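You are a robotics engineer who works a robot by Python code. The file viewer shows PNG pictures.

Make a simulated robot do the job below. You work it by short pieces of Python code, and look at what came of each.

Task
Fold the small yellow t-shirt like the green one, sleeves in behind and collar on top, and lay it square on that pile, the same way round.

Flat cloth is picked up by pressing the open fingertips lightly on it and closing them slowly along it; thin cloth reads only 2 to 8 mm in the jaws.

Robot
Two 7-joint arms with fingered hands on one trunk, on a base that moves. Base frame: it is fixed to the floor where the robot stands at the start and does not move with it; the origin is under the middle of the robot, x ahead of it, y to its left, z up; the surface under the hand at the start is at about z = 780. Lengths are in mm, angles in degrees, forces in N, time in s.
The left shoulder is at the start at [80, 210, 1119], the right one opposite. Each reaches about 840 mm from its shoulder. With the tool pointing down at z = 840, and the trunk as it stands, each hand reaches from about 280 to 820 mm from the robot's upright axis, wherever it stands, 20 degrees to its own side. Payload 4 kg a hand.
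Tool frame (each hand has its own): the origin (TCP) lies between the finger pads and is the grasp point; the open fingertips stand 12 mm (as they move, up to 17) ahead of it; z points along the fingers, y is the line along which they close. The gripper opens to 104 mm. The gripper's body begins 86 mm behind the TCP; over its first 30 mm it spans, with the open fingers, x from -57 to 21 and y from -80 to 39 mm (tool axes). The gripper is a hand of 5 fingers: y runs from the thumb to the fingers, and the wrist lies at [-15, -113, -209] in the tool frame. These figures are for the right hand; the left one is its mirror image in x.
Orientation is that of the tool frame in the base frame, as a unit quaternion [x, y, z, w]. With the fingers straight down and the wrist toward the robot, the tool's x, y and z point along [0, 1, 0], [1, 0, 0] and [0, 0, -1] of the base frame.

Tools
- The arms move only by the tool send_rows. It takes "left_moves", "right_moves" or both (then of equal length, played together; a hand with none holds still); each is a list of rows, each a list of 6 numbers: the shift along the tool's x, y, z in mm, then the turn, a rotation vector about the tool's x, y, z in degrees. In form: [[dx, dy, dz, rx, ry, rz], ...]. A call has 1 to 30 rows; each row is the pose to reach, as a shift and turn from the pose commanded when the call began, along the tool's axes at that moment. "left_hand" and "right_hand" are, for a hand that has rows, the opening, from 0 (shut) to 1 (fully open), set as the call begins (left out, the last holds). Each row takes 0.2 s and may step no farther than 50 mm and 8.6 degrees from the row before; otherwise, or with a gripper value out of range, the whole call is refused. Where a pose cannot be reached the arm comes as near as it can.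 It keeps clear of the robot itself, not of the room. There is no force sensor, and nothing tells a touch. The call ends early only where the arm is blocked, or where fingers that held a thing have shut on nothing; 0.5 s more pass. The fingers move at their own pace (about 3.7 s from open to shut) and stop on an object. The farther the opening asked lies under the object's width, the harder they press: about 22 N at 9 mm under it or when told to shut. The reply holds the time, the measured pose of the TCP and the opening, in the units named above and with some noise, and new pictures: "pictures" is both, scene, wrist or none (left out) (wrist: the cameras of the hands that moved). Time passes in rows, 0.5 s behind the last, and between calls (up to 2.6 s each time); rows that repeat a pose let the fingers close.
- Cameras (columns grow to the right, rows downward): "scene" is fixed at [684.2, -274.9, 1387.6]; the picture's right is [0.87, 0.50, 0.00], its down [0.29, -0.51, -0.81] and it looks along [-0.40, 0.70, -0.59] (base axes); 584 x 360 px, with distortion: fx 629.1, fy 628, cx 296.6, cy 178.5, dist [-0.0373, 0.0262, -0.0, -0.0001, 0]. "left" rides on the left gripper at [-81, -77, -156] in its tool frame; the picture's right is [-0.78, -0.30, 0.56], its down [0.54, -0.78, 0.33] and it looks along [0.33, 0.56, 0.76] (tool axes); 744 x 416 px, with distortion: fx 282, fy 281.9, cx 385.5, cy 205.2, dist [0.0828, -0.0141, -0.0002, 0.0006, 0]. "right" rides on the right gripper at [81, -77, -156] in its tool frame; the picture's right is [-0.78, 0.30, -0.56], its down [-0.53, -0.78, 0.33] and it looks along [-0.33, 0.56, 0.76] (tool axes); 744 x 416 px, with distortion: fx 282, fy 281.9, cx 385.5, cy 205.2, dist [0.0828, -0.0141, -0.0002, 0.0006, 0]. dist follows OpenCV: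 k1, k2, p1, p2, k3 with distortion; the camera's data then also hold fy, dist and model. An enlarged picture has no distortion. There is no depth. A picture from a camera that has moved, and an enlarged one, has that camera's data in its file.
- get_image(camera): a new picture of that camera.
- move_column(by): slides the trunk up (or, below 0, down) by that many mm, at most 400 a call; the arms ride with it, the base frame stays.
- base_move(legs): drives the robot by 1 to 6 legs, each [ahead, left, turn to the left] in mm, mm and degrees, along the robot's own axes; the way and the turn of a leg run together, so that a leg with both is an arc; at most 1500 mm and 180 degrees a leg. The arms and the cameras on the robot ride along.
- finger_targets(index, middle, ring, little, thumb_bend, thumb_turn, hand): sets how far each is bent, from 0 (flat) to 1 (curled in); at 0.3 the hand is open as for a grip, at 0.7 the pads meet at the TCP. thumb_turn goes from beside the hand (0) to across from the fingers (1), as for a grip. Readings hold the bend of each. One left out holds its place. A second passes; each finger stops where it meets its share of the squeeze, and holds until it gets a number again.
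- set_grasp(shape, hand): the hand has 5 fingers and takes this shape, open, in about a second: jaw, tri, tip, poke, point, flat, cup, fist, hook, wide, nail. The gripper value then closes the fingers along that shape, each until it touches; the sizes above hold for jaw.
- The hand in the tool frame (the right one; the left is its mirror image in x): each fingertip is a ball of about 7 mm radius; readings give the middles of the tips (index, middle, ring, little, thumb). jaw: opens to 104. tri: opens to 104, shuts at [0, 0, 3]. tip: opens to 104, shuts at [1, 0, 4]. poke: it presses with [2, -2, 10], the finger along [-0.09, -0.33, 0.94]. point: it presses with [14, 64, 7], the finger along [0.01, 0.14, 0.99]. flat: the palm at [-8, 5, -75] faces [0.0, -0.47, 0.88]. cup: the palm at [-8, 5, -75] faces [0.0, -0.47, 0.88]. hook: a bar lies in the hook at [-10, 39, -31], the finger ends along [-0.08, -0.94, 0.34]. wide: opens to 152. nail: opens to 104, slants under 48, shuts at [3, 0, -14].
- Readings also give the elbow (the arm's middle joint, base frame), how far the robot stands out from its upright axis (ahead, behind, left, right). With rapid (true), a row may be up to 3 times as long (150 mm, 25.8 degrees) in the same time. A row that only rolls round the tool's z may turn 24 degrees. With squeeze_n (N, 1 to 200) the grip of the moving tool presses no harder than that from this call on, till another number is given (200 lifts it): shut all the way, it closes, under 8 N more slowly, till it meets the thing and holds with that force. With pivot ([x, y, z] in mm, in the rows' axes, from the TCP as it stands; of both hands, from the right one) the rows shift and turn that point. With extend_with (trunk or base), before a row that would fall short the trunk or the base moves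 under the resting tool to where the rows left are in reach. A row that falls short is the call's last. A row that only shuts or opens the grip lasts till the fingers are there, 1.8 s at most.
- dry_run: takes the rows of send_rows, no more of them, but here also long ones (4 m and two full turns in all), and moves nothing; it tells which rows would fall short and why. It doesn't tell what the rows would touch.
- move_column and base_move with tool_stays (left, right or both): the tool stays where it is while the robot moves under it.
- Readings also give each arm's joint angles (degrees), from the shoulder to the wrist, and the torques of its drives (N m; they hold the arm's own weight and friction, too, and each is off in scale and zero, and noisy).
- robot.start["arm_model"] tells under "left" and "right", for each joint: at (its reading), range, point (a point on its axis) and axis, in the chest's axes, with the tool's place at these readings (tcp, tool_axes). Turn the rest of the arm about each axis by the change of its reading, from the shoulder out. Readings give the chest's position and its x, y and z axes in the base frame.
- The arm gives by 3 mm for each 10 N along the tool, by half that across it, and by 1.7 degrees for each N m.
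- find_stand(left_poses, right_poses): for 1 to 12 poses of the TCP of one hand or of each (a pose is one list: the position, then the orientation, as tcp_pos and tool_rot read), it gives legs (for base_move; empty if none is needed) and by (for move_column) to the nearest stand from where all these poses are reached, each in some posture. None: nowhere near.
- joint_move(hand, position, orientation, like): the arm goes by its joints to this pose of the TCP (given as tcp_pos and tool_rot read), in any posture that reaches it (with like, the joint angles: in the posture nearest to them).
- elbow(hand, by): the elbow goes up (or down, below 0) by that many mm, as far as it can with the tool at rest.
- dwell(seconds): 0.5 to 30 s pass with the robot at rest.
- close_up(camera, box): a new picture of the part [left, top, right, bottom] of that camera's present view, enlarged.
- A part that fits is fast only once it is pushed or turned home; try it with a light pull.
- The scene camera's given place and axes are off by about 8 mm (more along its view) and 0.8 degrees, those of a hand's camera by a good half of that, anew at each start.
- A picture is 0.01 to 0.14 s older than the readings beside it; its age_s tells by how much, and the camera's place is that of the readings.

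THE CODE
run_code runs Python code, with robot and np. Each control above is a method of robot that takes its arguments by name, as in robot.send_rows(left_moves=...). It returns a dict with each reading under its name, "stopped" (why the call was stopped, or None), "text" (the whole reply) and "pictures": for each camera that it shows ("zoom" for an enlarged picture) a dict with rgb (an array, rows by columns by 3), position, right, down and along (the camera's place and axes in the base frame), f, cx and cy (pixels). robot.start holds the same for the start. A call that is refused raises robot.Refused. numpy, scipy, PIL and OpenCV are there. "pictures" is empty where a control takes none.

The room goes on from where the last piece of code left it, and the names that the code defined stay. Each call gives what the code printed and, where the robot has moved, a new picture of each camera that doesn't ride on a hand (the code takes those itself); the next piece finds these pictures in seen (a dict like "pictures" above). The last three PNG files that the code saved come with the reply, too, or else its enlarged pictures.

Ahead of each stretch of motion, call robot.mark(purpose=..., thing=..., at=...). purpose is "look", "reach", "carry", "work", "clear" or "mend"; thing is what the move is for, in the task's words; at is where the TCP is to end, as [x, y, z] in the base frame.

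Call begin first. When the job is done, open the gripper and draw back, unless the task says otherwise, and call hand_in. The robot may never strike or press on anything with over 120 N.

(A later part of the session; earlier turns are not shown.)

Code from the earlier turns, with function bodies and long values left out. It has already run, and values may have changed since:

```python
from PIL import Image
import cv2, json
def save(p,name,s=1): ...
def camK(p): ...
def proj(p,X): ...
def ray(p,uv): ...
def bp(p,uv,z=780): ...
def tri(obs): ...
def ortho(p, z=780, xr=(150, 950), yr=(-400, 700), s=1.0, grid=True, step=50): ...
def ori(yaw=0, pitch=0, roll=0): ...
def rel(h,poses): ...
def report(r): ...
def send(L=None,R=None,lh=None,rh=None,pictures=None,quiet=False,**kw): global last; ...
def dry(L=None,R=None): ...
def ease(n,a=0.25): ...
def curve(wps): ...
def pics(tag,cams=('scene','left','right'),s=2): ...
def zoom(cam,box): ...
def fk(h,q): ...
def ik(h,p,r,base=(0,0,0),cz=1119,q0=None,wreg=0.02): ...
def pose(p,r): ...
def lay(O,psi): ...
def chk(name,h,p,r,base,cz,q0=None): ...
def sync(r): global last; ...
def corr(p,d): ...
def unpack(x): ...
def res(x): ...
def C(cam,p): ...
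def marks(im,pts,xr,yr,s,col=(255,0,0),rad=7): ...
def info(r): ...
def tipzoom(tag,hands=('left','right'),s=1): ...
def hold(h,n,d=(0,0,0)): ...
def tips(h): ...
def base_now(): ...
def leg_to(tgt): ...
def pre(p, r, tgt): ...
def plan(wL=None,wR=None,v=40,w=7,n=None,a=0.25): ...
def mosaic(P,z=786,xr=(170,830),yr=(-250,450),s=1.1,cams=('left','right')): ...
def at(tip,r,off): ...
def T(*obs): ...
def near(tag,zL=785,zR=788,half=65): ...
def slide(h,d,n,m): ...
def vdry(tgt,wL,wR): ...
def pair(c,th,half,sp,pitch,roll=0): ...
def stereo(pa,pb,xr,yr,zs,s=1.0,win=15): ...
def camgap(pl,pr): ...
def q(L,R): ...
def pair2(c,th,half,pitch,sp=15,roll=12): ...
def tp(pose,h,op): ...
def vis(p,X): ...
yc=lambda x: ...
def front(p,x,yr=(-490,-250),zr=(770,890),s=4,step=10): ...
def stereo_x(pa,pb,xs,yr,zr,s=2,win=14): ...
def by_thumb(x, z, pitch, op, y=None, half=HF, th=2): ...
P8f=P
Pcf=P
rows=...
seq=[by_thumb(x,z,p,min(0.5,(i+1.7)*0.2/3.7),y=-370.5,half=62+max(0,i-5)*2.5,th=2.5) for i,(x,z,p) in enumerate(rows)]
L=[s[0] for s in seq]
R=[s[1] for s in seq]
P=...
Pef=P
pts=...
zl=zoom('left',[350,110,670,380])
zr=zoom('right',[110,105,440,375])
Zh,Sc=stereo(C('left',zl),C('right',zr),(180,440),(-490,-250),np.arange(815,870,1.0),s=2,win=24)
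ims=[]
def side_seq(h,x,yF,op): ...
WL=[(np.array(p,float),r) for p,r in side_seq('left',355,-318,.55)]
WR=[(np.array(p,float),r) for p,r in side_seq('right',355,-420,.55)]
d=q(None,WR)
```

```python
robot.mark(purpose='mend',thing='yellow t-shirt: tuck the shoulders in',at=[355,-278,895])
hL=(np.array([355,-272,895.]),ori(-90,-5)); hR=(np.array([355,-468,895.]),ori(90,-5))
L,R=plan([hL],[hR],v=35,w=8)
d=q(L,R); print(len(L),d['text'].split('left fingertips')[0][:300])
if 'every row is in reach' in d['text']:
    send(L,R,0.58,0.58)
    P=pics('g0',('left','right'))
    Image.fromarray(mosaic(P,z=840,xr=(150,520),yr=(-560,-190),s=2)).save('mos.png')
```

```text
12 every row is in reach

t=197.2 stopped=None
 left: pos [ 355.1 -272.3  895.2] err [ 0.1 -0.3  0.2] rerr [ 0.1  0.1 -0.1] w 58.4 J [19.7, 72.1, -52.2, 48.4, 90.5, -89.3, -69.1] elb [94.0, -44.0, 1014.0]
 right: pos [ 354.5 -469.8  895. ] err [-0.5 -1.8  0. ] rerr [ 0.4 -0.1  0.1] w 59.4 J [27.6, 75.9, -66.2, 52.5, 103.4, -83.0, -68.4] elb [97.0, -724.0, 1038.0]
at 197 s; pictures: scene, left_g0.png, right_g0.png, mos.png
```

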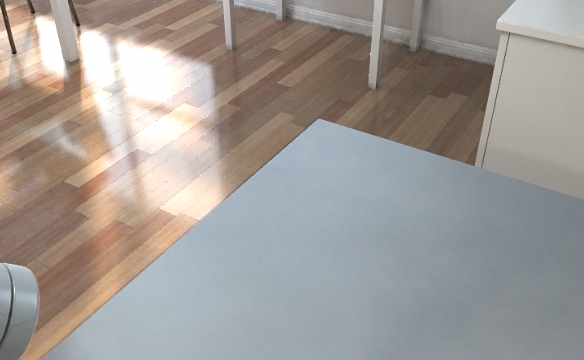

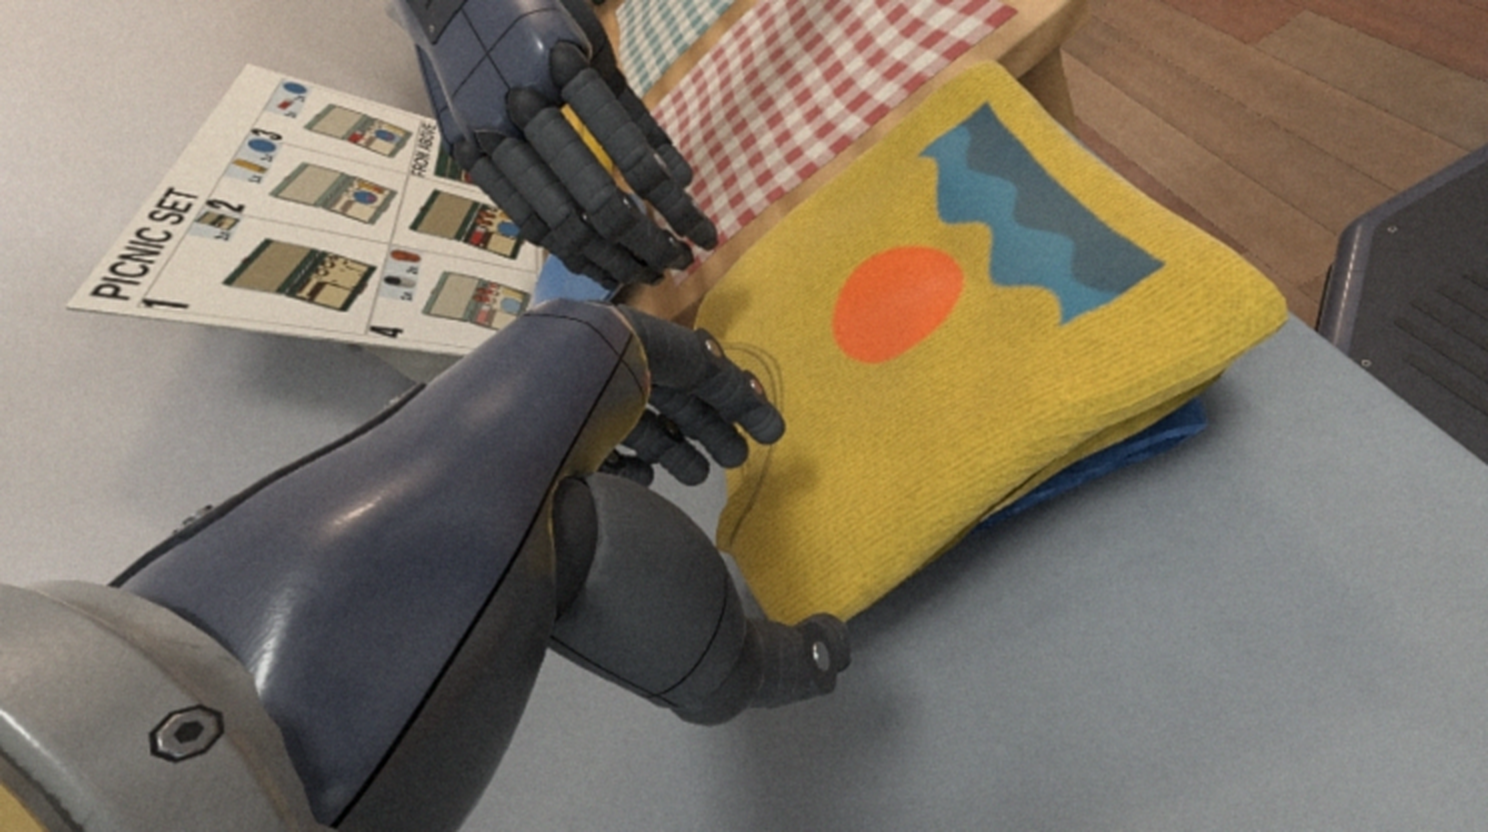

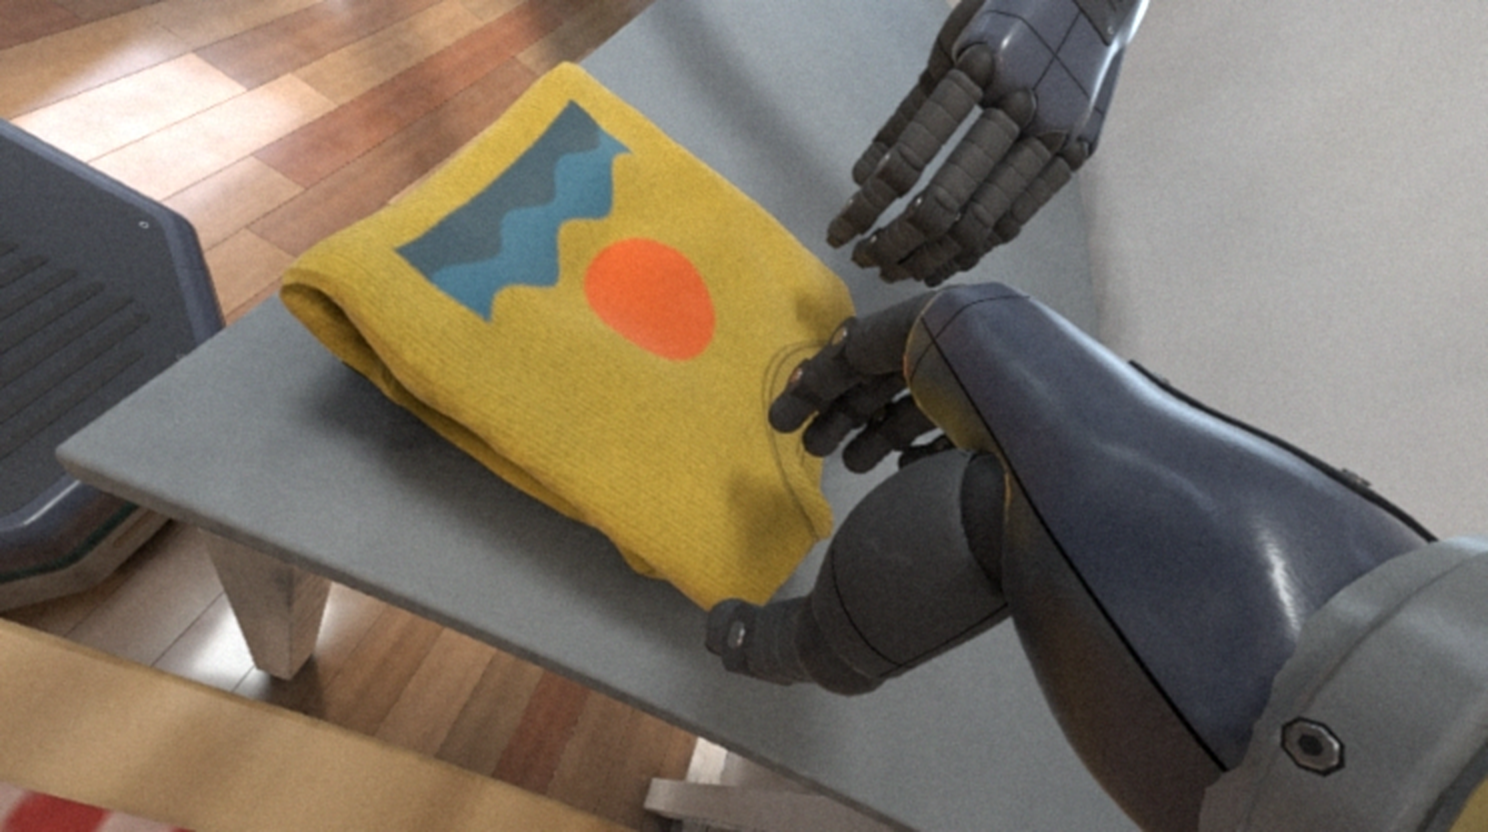

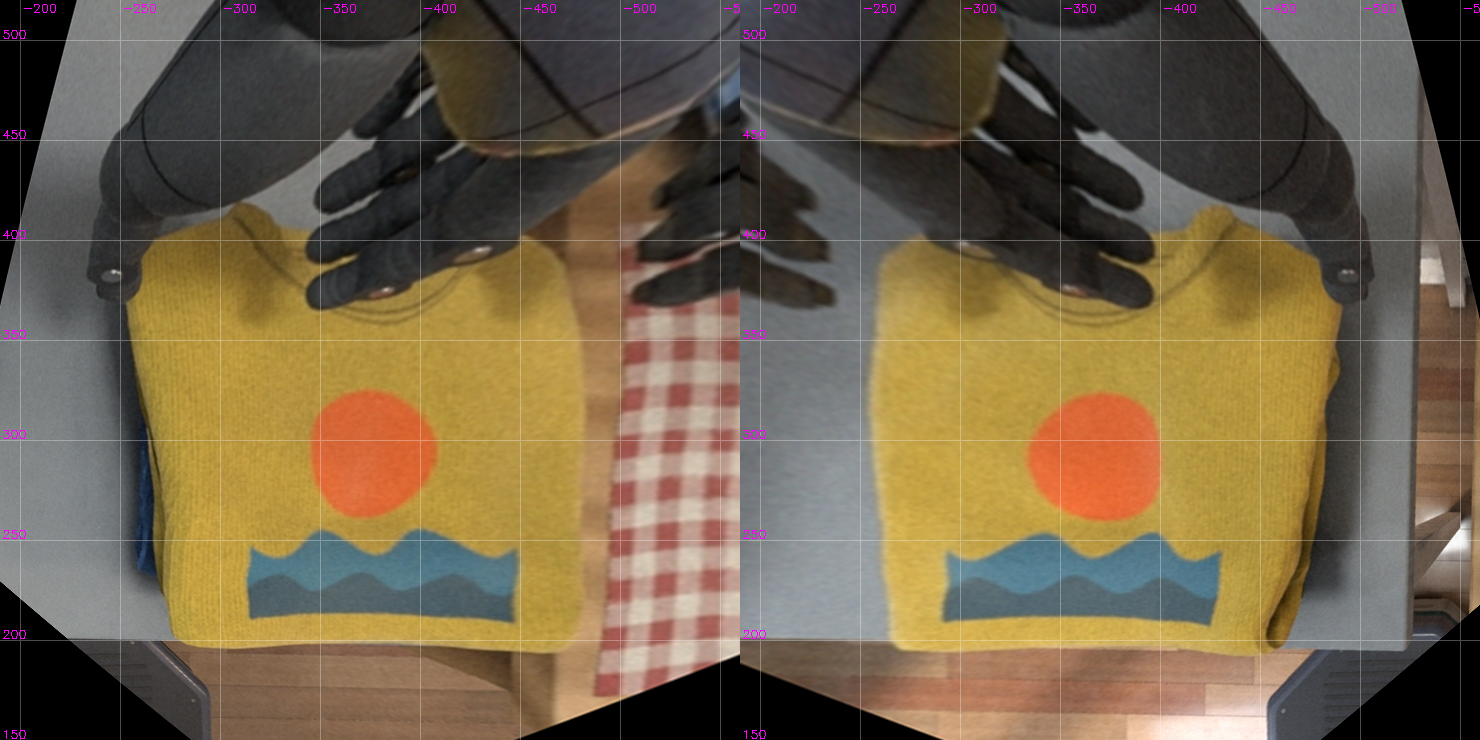

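```python
Pg0=P
zl=zoom('left',[350,130,660,340]); zr=zoom('right',[130,115,440,330])
g_=lambda im: np.clip(255*(im/255.)**0.7,0,255).astype(np.uint8)
Image.fromarray(g_(zl['rgb'])).resize((1488,832),Image.LANCZOS).save('z1.png'); Image.fromarray(g_(zr['rgb'])).resize((1488,832),Image.LANCZOS).save('z2.png')
def ymask(p):
    im=p['rgb'].astype(float); r,g,b=im[...,0],im[...,1],im[...,2]
    return ((r>1.6*b)&(g>1.35*b)&(g>0.68*r)&(r>g))
def section(x,views,yr=(-510,-230),zr=(780,880),s=5):
    ys=np.arange(yr[1],yr[0],-1/s); zs=np.arange(zr[1],zr[0],-1/s); Zg,Yg=np.meshgrid(zs,ys,indexing='ij'); acc=np.zeros(Zg.shape)
    for p in views:
        im=p['rgb'].astype(float); r,g,b=im[...,0],im[...,1],im[...,2]
        # background = plain grey table or the neighbour table; everything else may be shirt
        m=ymask(p)|((r>1.5*g)&(r>180))|(im.max(2)<95)
        uv=proj(p,np.stack([np.full_like(Zg,x),Yg,Zg],-1)).astype(np.float32)
        acc+=cv2.remap(m.astype(np.float32),uv[...,0],uv[...,1],cv2.INTER_LINEAR,borderValue=1)
    im=np.dstack([(acc/len(views))**3*255]*3).astype(np.uint8)
    for z in range(zr[0],zr[1]+1,10): cv2.line(im,(0,int((zr[1]-z)*s)),(im.shape[1],int((zr[1]-z)*s)),(90,140,255),1); cv2.putText(im,str(z),(2,int((zr[1]-z)*s)-2),0,0.4,(255,0,255),1)
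    for y in range(yr[0],yr[1]+1,10): cv2.line(im,(int((yr[1]-y)*s),0),(int((yr[1]-y)*s),im.shape[0]),(90,140,255),1); cv2.putText(im,str(y),(int((yr[1]-y)*s)+2,12),0,0.4,(255,0,255),1)
    return im
V=[C(h,PP[h]) for PP in (Pg0,Pef) for h in ('left','right')]
Image.fromarray(np.vstack([section(355,V),section(300,V)])).save('sec.png')
print('neighbour corner',T(('left',Pef['left'],(808,70)),('left',Pcf['left'],(1222,335))) if False else '')
print('nb corner',T(('left',Pef['left'],(810,68)),('left',P8f['left'],(778,45))))
```

```text
neighbour corner 
nb corner (array([ 828.4, -572.3,  766.9]), [1.0, 1.0])
at 197 s; pictures: z1.png, z2.png, sec.png
```

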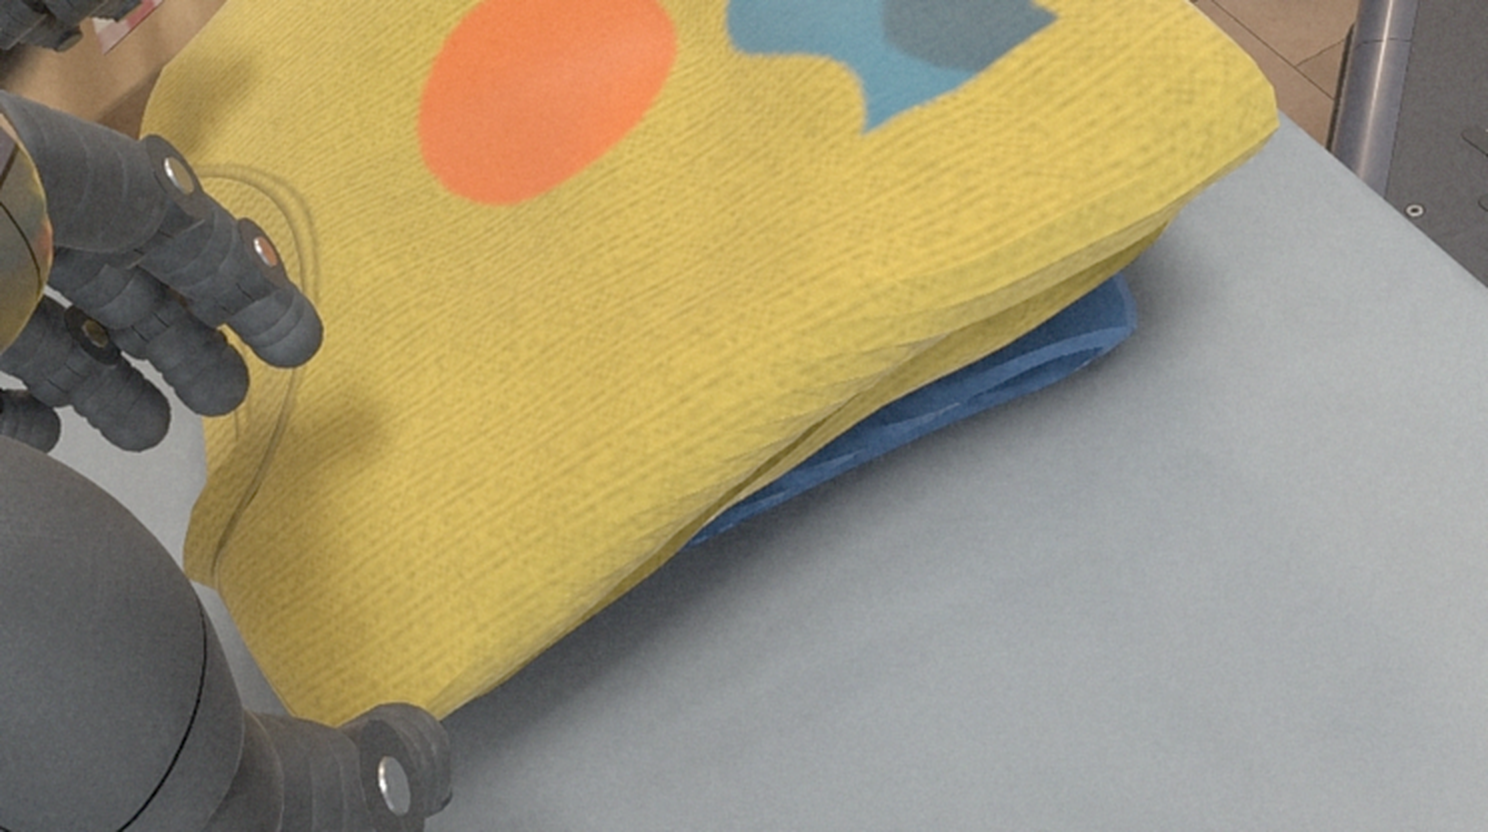

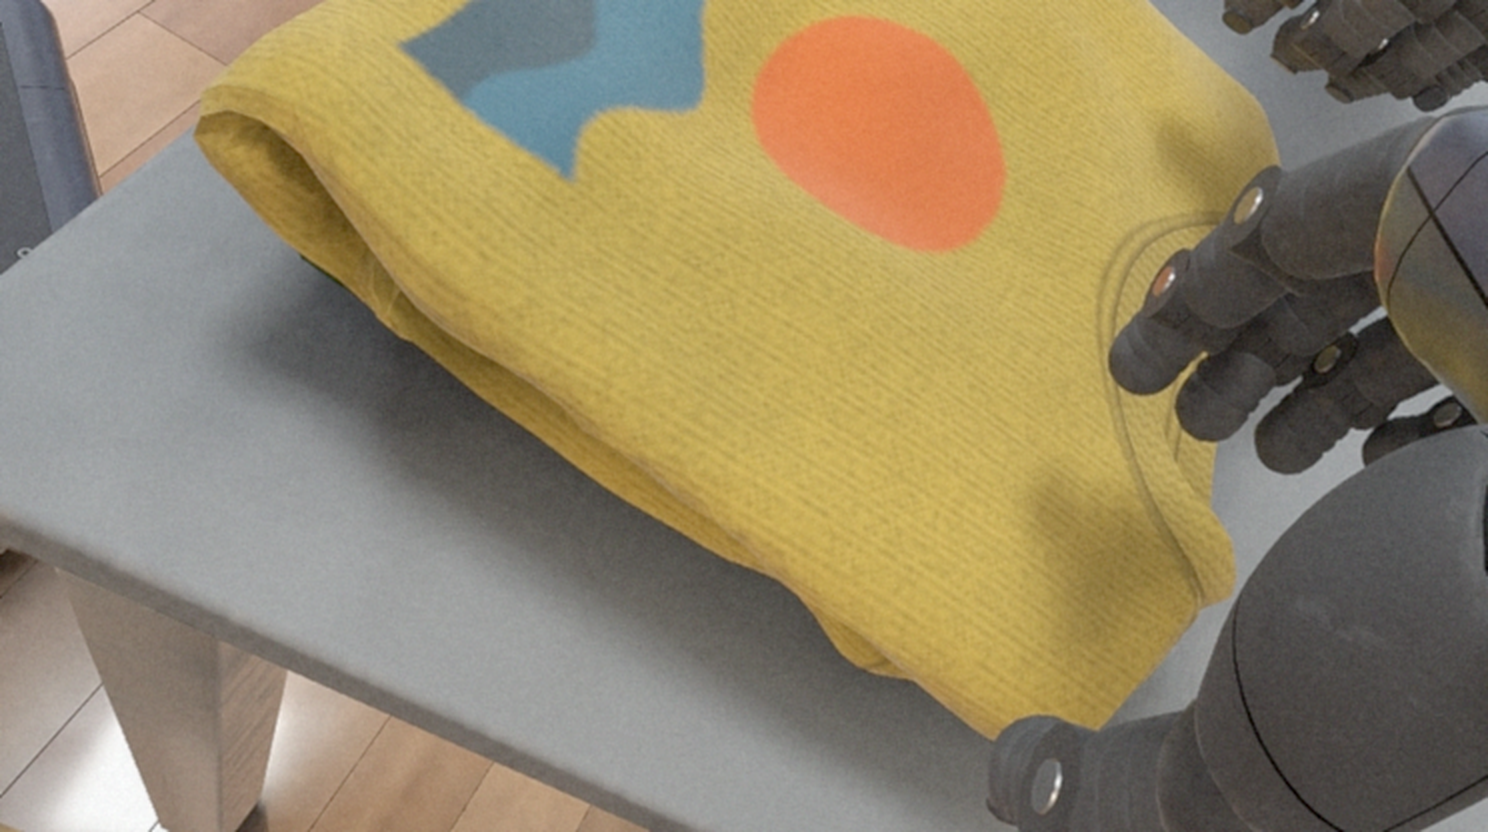

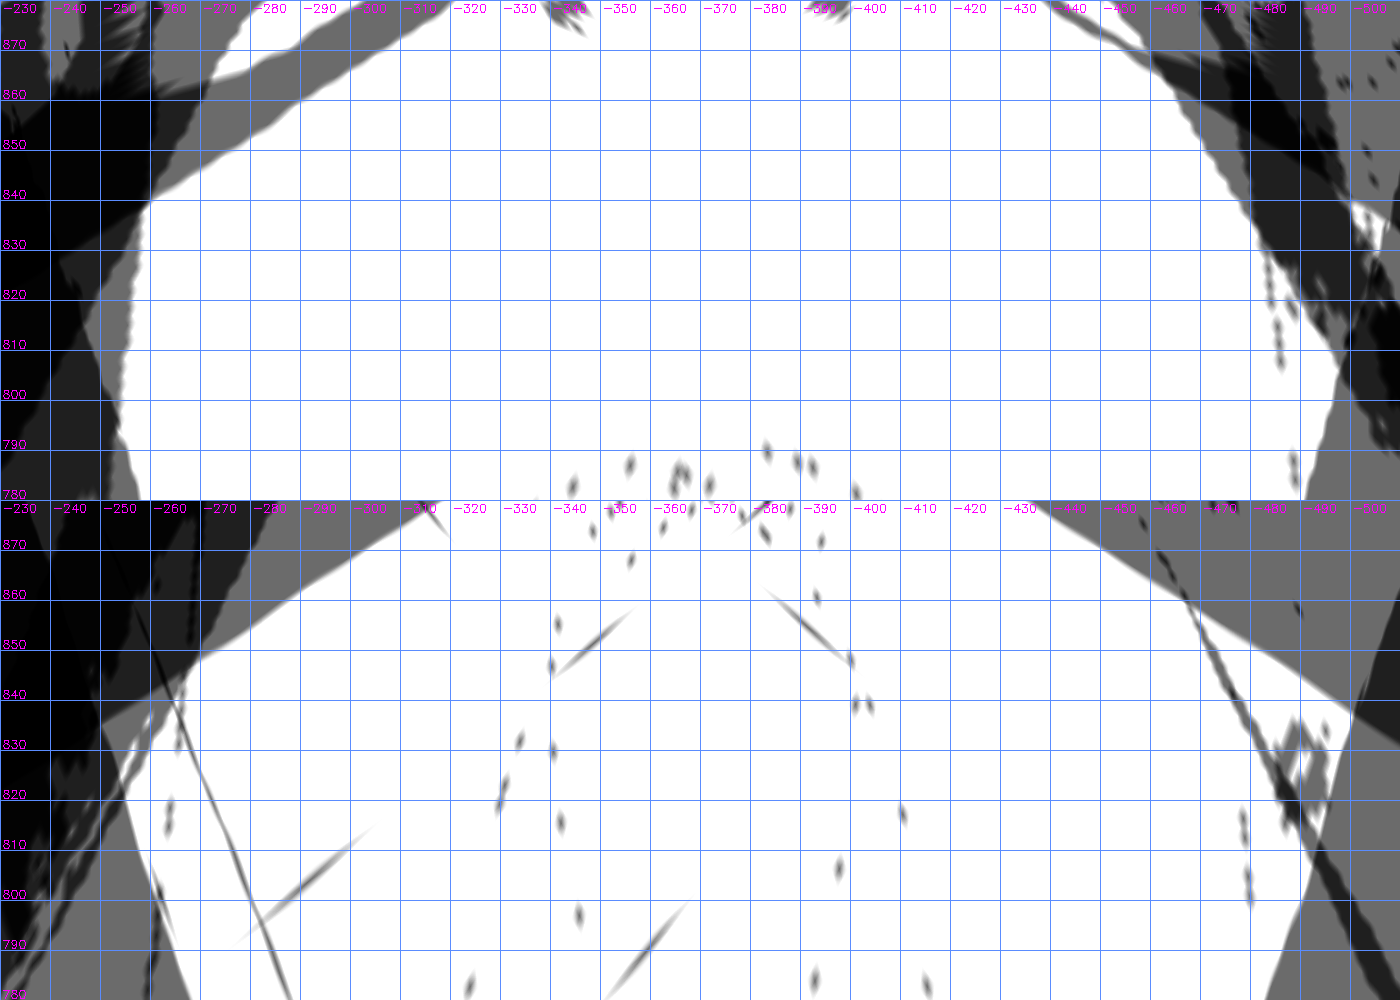

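```python
robot.mark(purpose='mend',thing='yellow t-shirt: tuck the left shoulder in',at=[358,-279,841])
gL=(np.array([358,-279,840.5]),ori(-90,-2))
L,_=plan([gL],None,v=15,w=5)
send(L,None)
print(tips('left').round(1))
P=pics('g1',('left','right'))
```

```text
t=198.5 stopped=None
 left: pos [ 358.3 -279.3  841.2] err [ 0.3 -0.3  0.7] rerr [-0.1 -0.1 -0.1] w 58.2 J [17.7, 68.8, -55.8, 45.6, 88.1, -84.4, -72.2] elb [92.0, -54.0, 999.0]
 right: pos [ 354.5 -469.3  895.7] err [-0.5 -1.3  0.7] rerr [ 0.3 -0.2 -0. ] w 59.4 J [27.6, 76.0, -66.2, 52.5, 103.3, -83.0, -68.2] elb [97.0, -724.0, 1038.0]
[[ 352.1 -315.9  838.5]
 [ 369.1 -314.6  838.6]
 [ 384.2 -316.5  842.5]
 [ 399.9 -319.   854.6]
 [ 357.6 -241.3  836.9]]
at 199 s; pictures: scene, left_g1.png, right_g1.png
```

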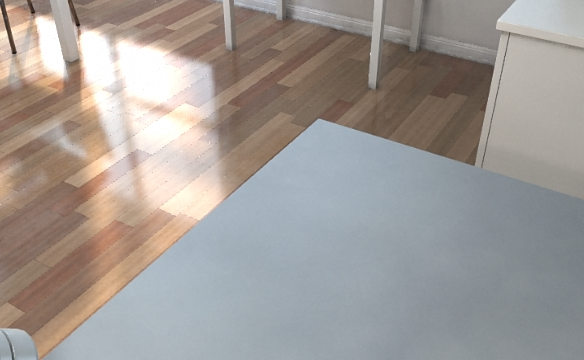

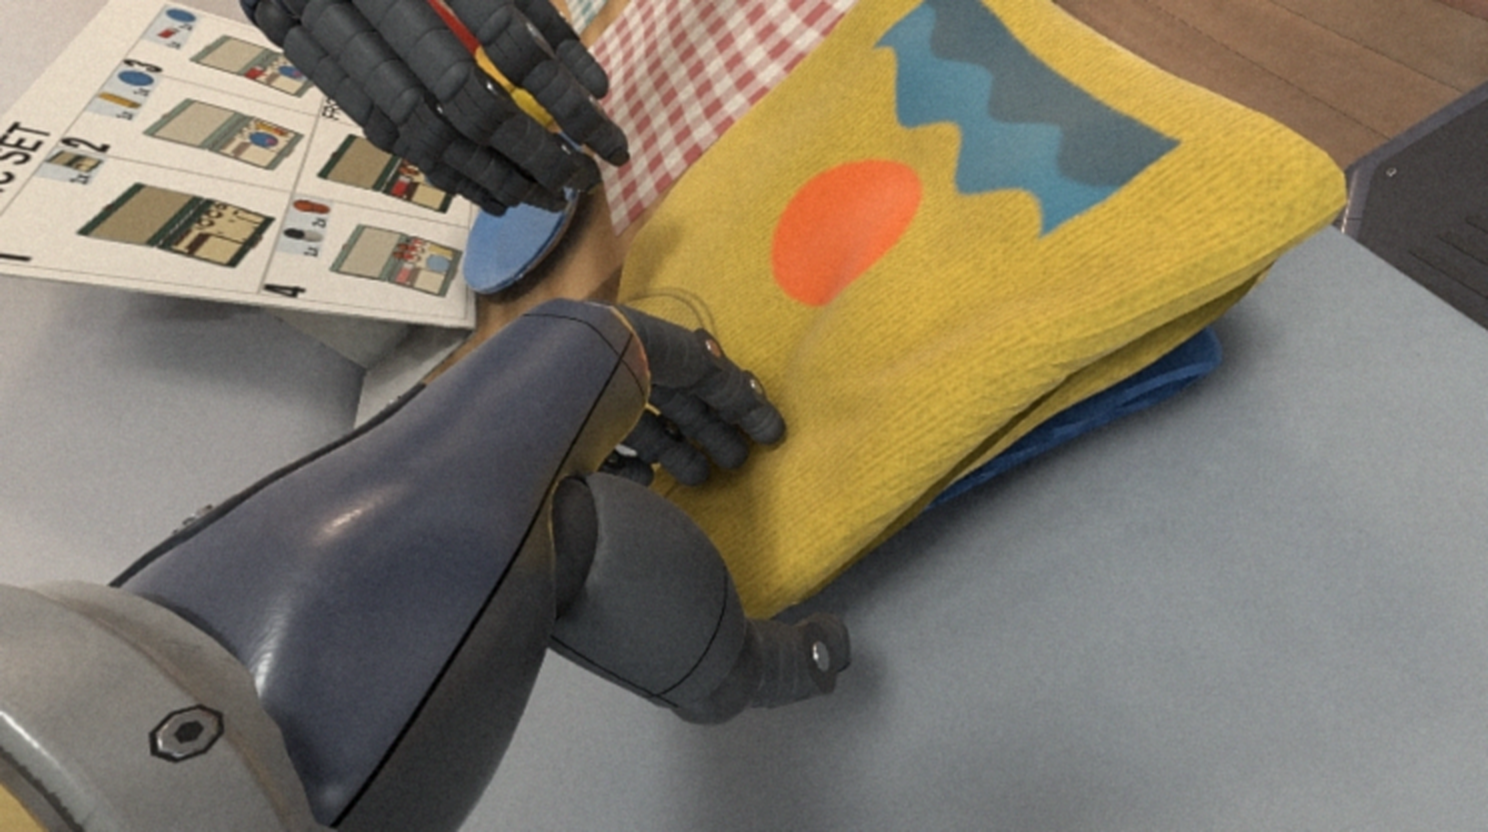

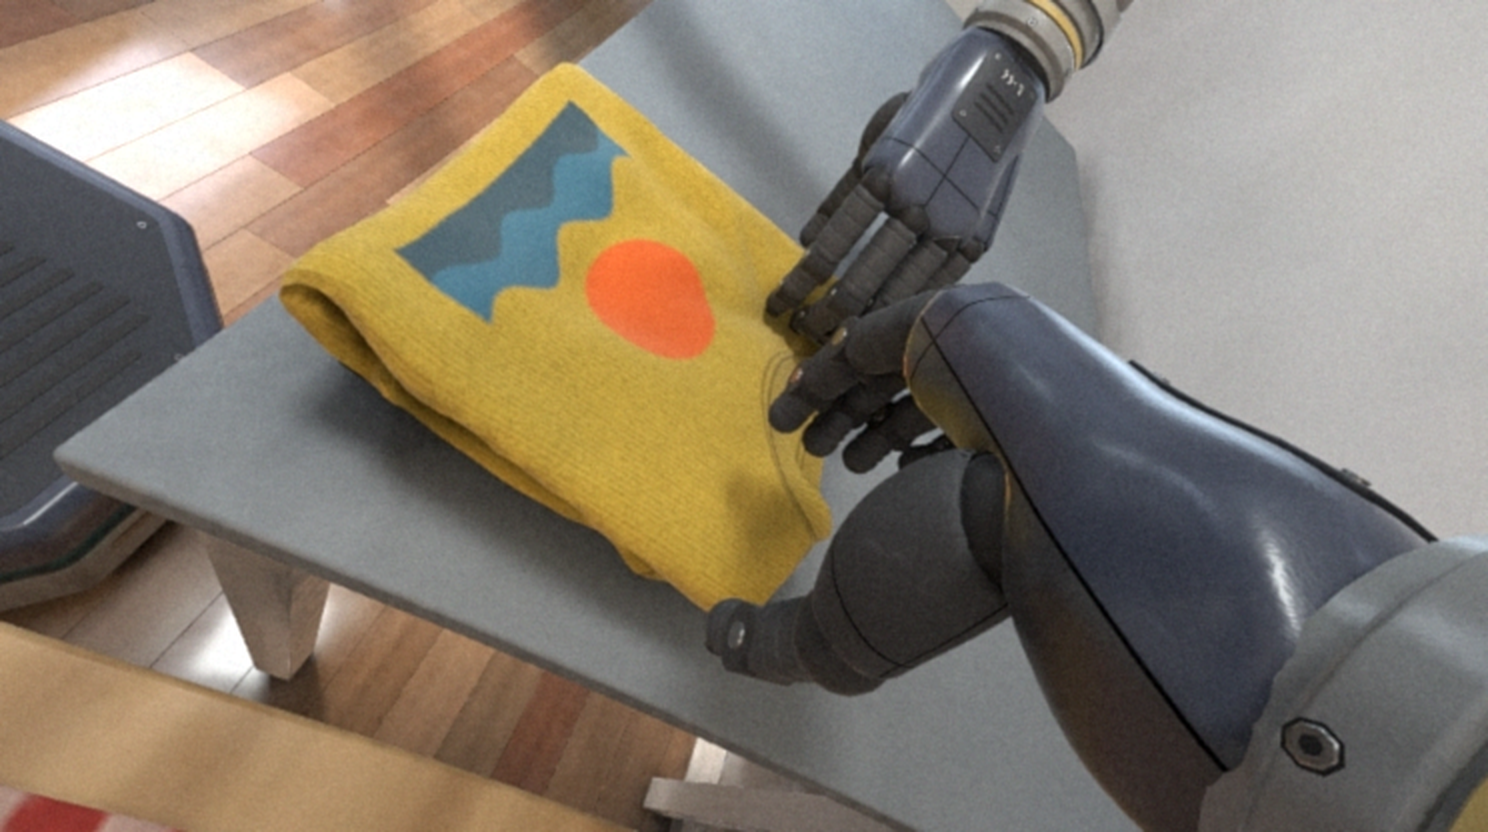

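```python
def close_rows(h,yF,sg,op,x,z0,p0,p1,dz_end=2.5):
    yaw=-90*sg; n=op*3.7/0.2; rows=[]
    for i in range(int(np.ceil(n))+1):
        f=min(1,(i+1.5)/n); g=52*op*(1-f); pit=p0+(p1-p0)*min(1,(i+1)/2)
        r=ori(yaw,pit); tip=np.array([x,yF,z0+dz_end*max(0,(f-0.55)/0.45)])
        rows.append((tip-r.apply([0,7+g,4]),r))
    return rows
L=close_rows('left',-315.5,1,0.57,358,838,-2,2)
send(L,None,0)
print(tips('left').round(1))
P=pics('g2',('left','right'))
```

```text
t=201.4 stopped=None
 left: pos [ 358.2 -309.   845. ] err [ 0.2 -0.4  0.3] rerr [-0.1 -0.2 -0.1] w 0.0 J [13.3, 70.6, -57.1, 45.7, 85.1, -83.4, -67.1] elb [103.0, -73.0, 1008.0]
 right: pos [ 354.6 -469.5  895.4] err [-0.4 -1.5  0.4] rerr [ 0.4 -0.2 -0. ] w 59.4 J [27.6, 76.0, -66.2, 52.5, 103.3, -83.0, -68.2] elb [97.0, -724.0, 1038.0]
[[ 351.5 -311.6  840.9]
 [ 369.7 -313.8  839.5]
 [ 386.3 -309.8  844.5]
 [ 399.9 -311.1  857.2]
 [ 358.3 -294.1  839.6]]
at 202 s; pictures: scene, left_g2.png, right_g2.png
```

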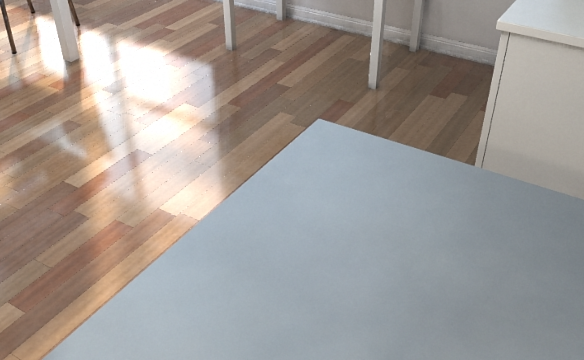

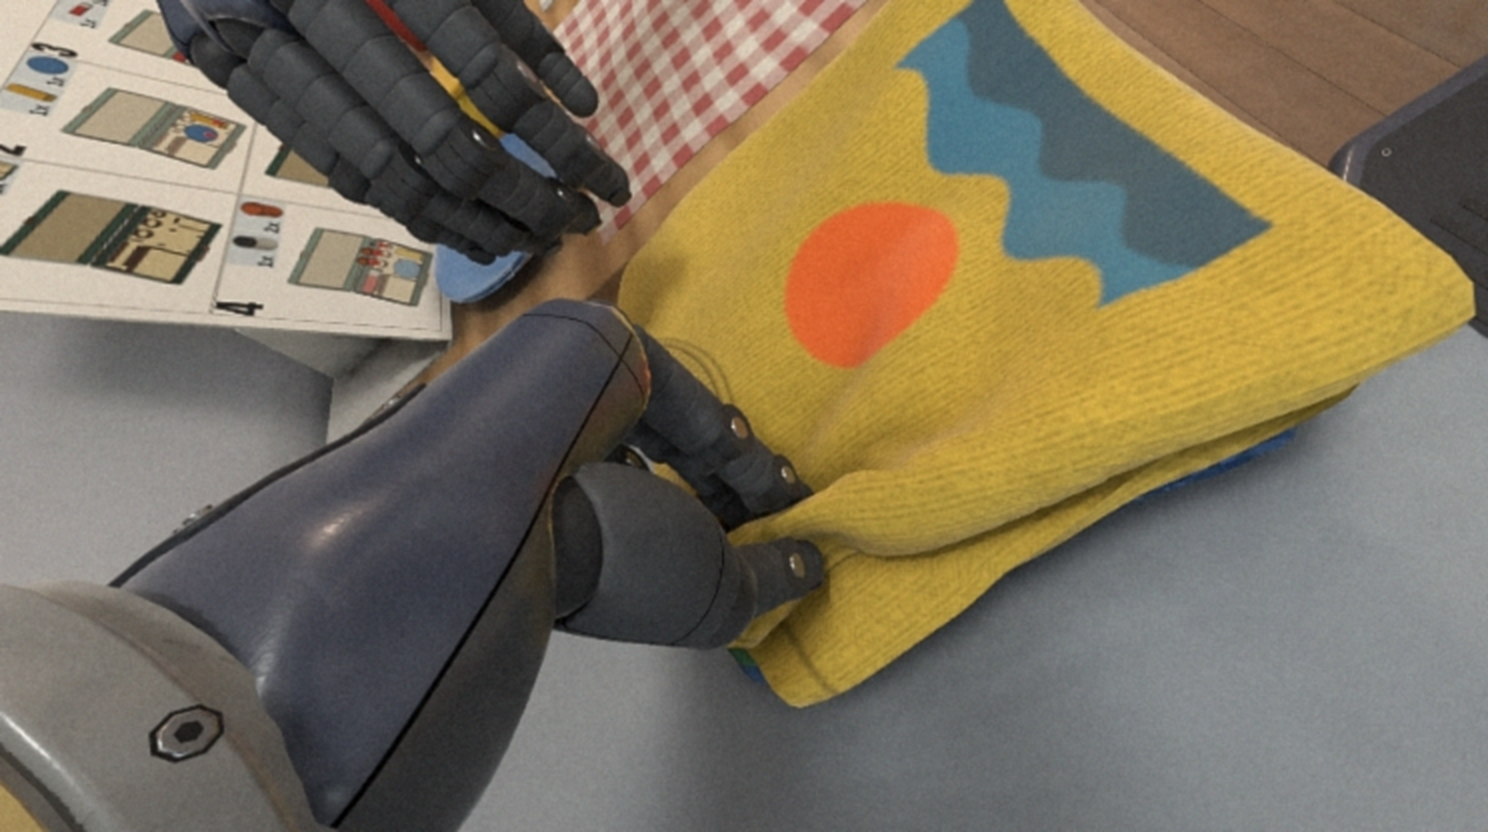

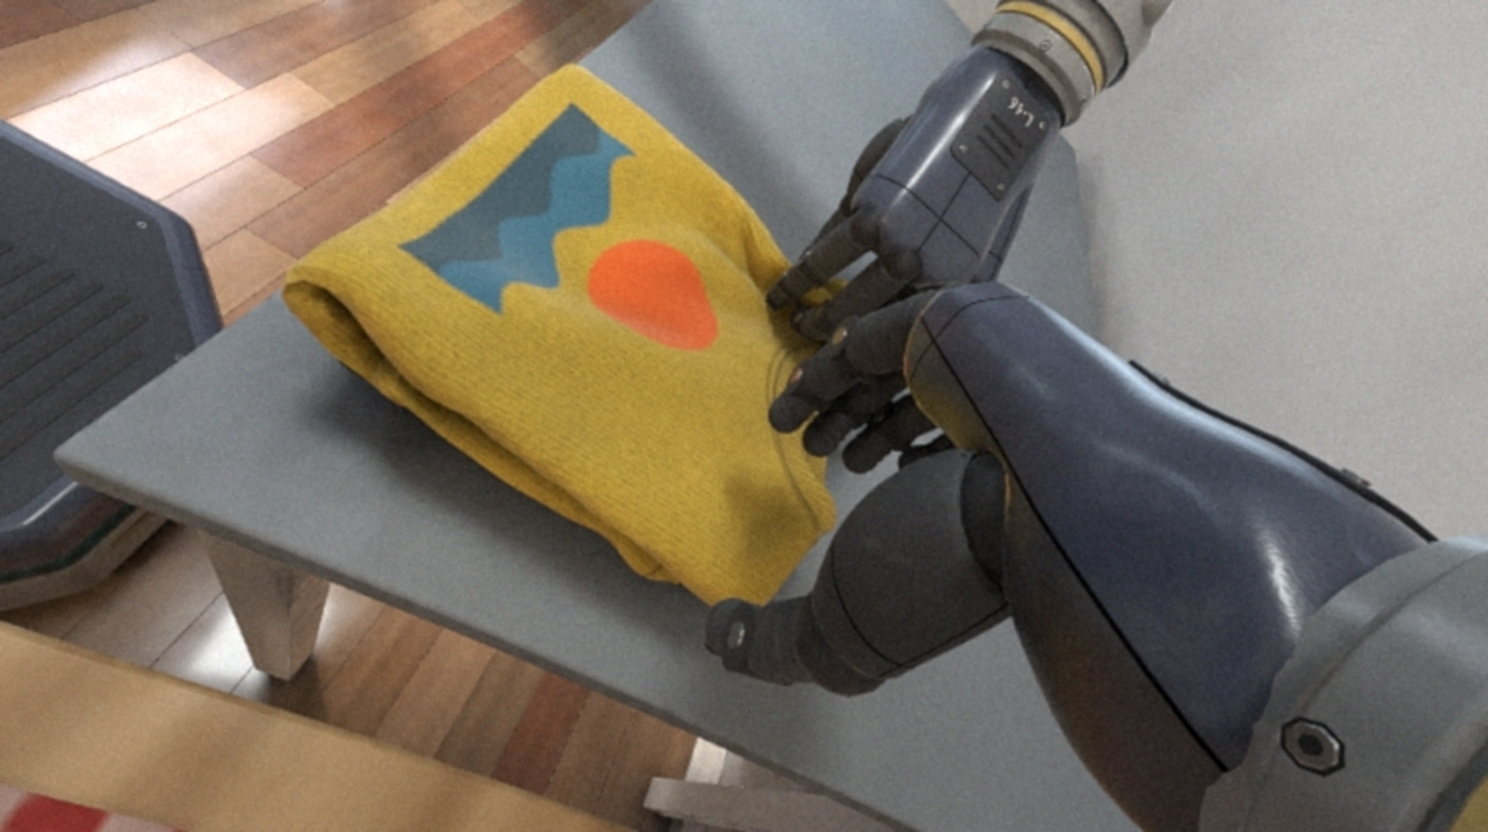

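```python
Pg2=P
zl=zoom('left',[340,150,700,380])
Image.fromarray(g_(zl['rgb'])).resize((1488,832),Image.LANCZOS).save('z1.png')
ims=[]
for z in (818,830):
    a=ortho(C('left',zl),z,(200,420),(-350,-220),4,step=10); marks(a,tips('left'),(200,420),(-350,-220),4); ims.append(g_(a))
Image.fromarray(np.hstack(ims)).save('mos.png')
print(C('left',zl)['position'])
```

```text
[ 278.89137475 -240.53786384 1000.18952048]
at 202 s; pictures: z1.png, mos.png
```

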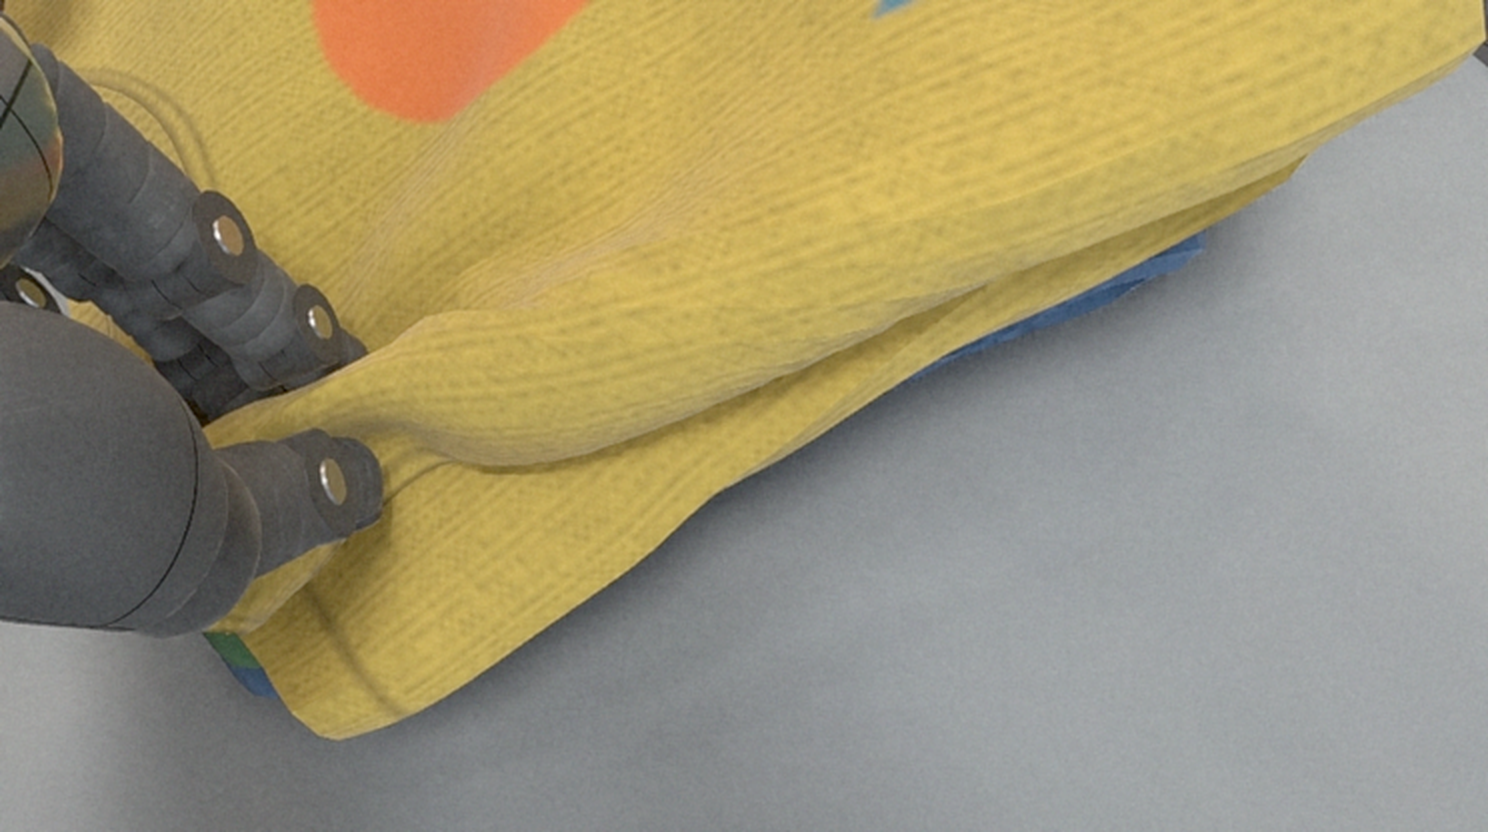

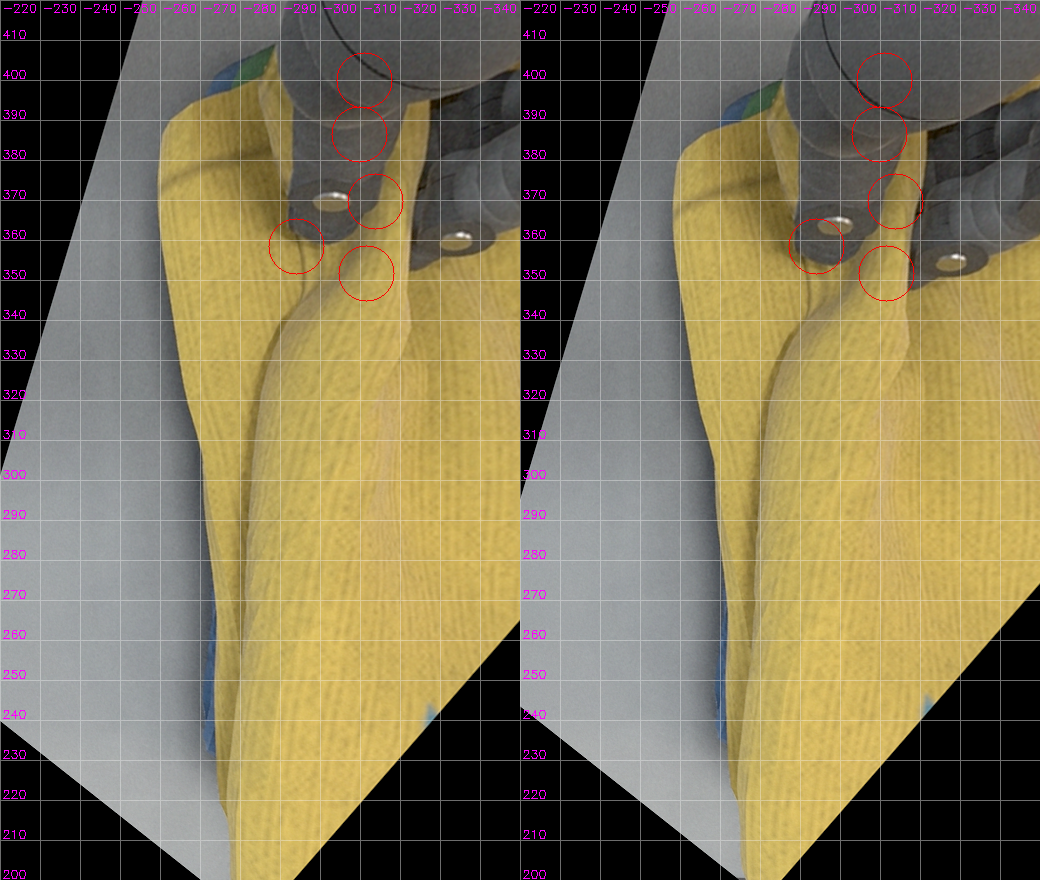

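```python
W=[(np.array([358,-312,855.]),ori(-90,-18)),(np.array([358,-311,860.]),ori(-90,-38)),(np.array([358,-307,860.]),ori(-90,-50))]
L,_=plan(W,None,v=10,w=7)
d=q(L,None); print(len(L),d['text'].split('left fingertips')[0][:300])
send(L,None); print(tips('left').round(1))
P=pics('g3',('left','right'))
```

```text
9 every row is in reach

t=204.4 stopped=None
 left: pos [ 358.4 -307.3  859.5] err [ 0.4 -0.3 -0.5] rerr [ 0.1 -0.2 -0.1] w 0.0 J [14.7, 58.9, -32.6, 23.7, 114.4, -92.6, -101.2] elb [72.0, -81.0, 948.0]
 right: pos [ 354.7 -469.3  895.4] err [-0.3 -1.3  0.4] rerr [ 0.3 -0.2 -0. ] w 59.4 J [27.6, 76.1, -66.2, 52.5, 103.3, -83.0, -68.1] elb [97.0, -724.0, 1037.0]
[[ 350.8 -314.8  860.8]
 [ 367.8 -313.5  859.8]
 [ 386.6 -309.2  859.7]
 [ 400.7 -299.1  867.7]
 [ 356.6 -303.3  848.6]]
at 204 s; pictures: scene, left_g3.png, right_g3.png
```

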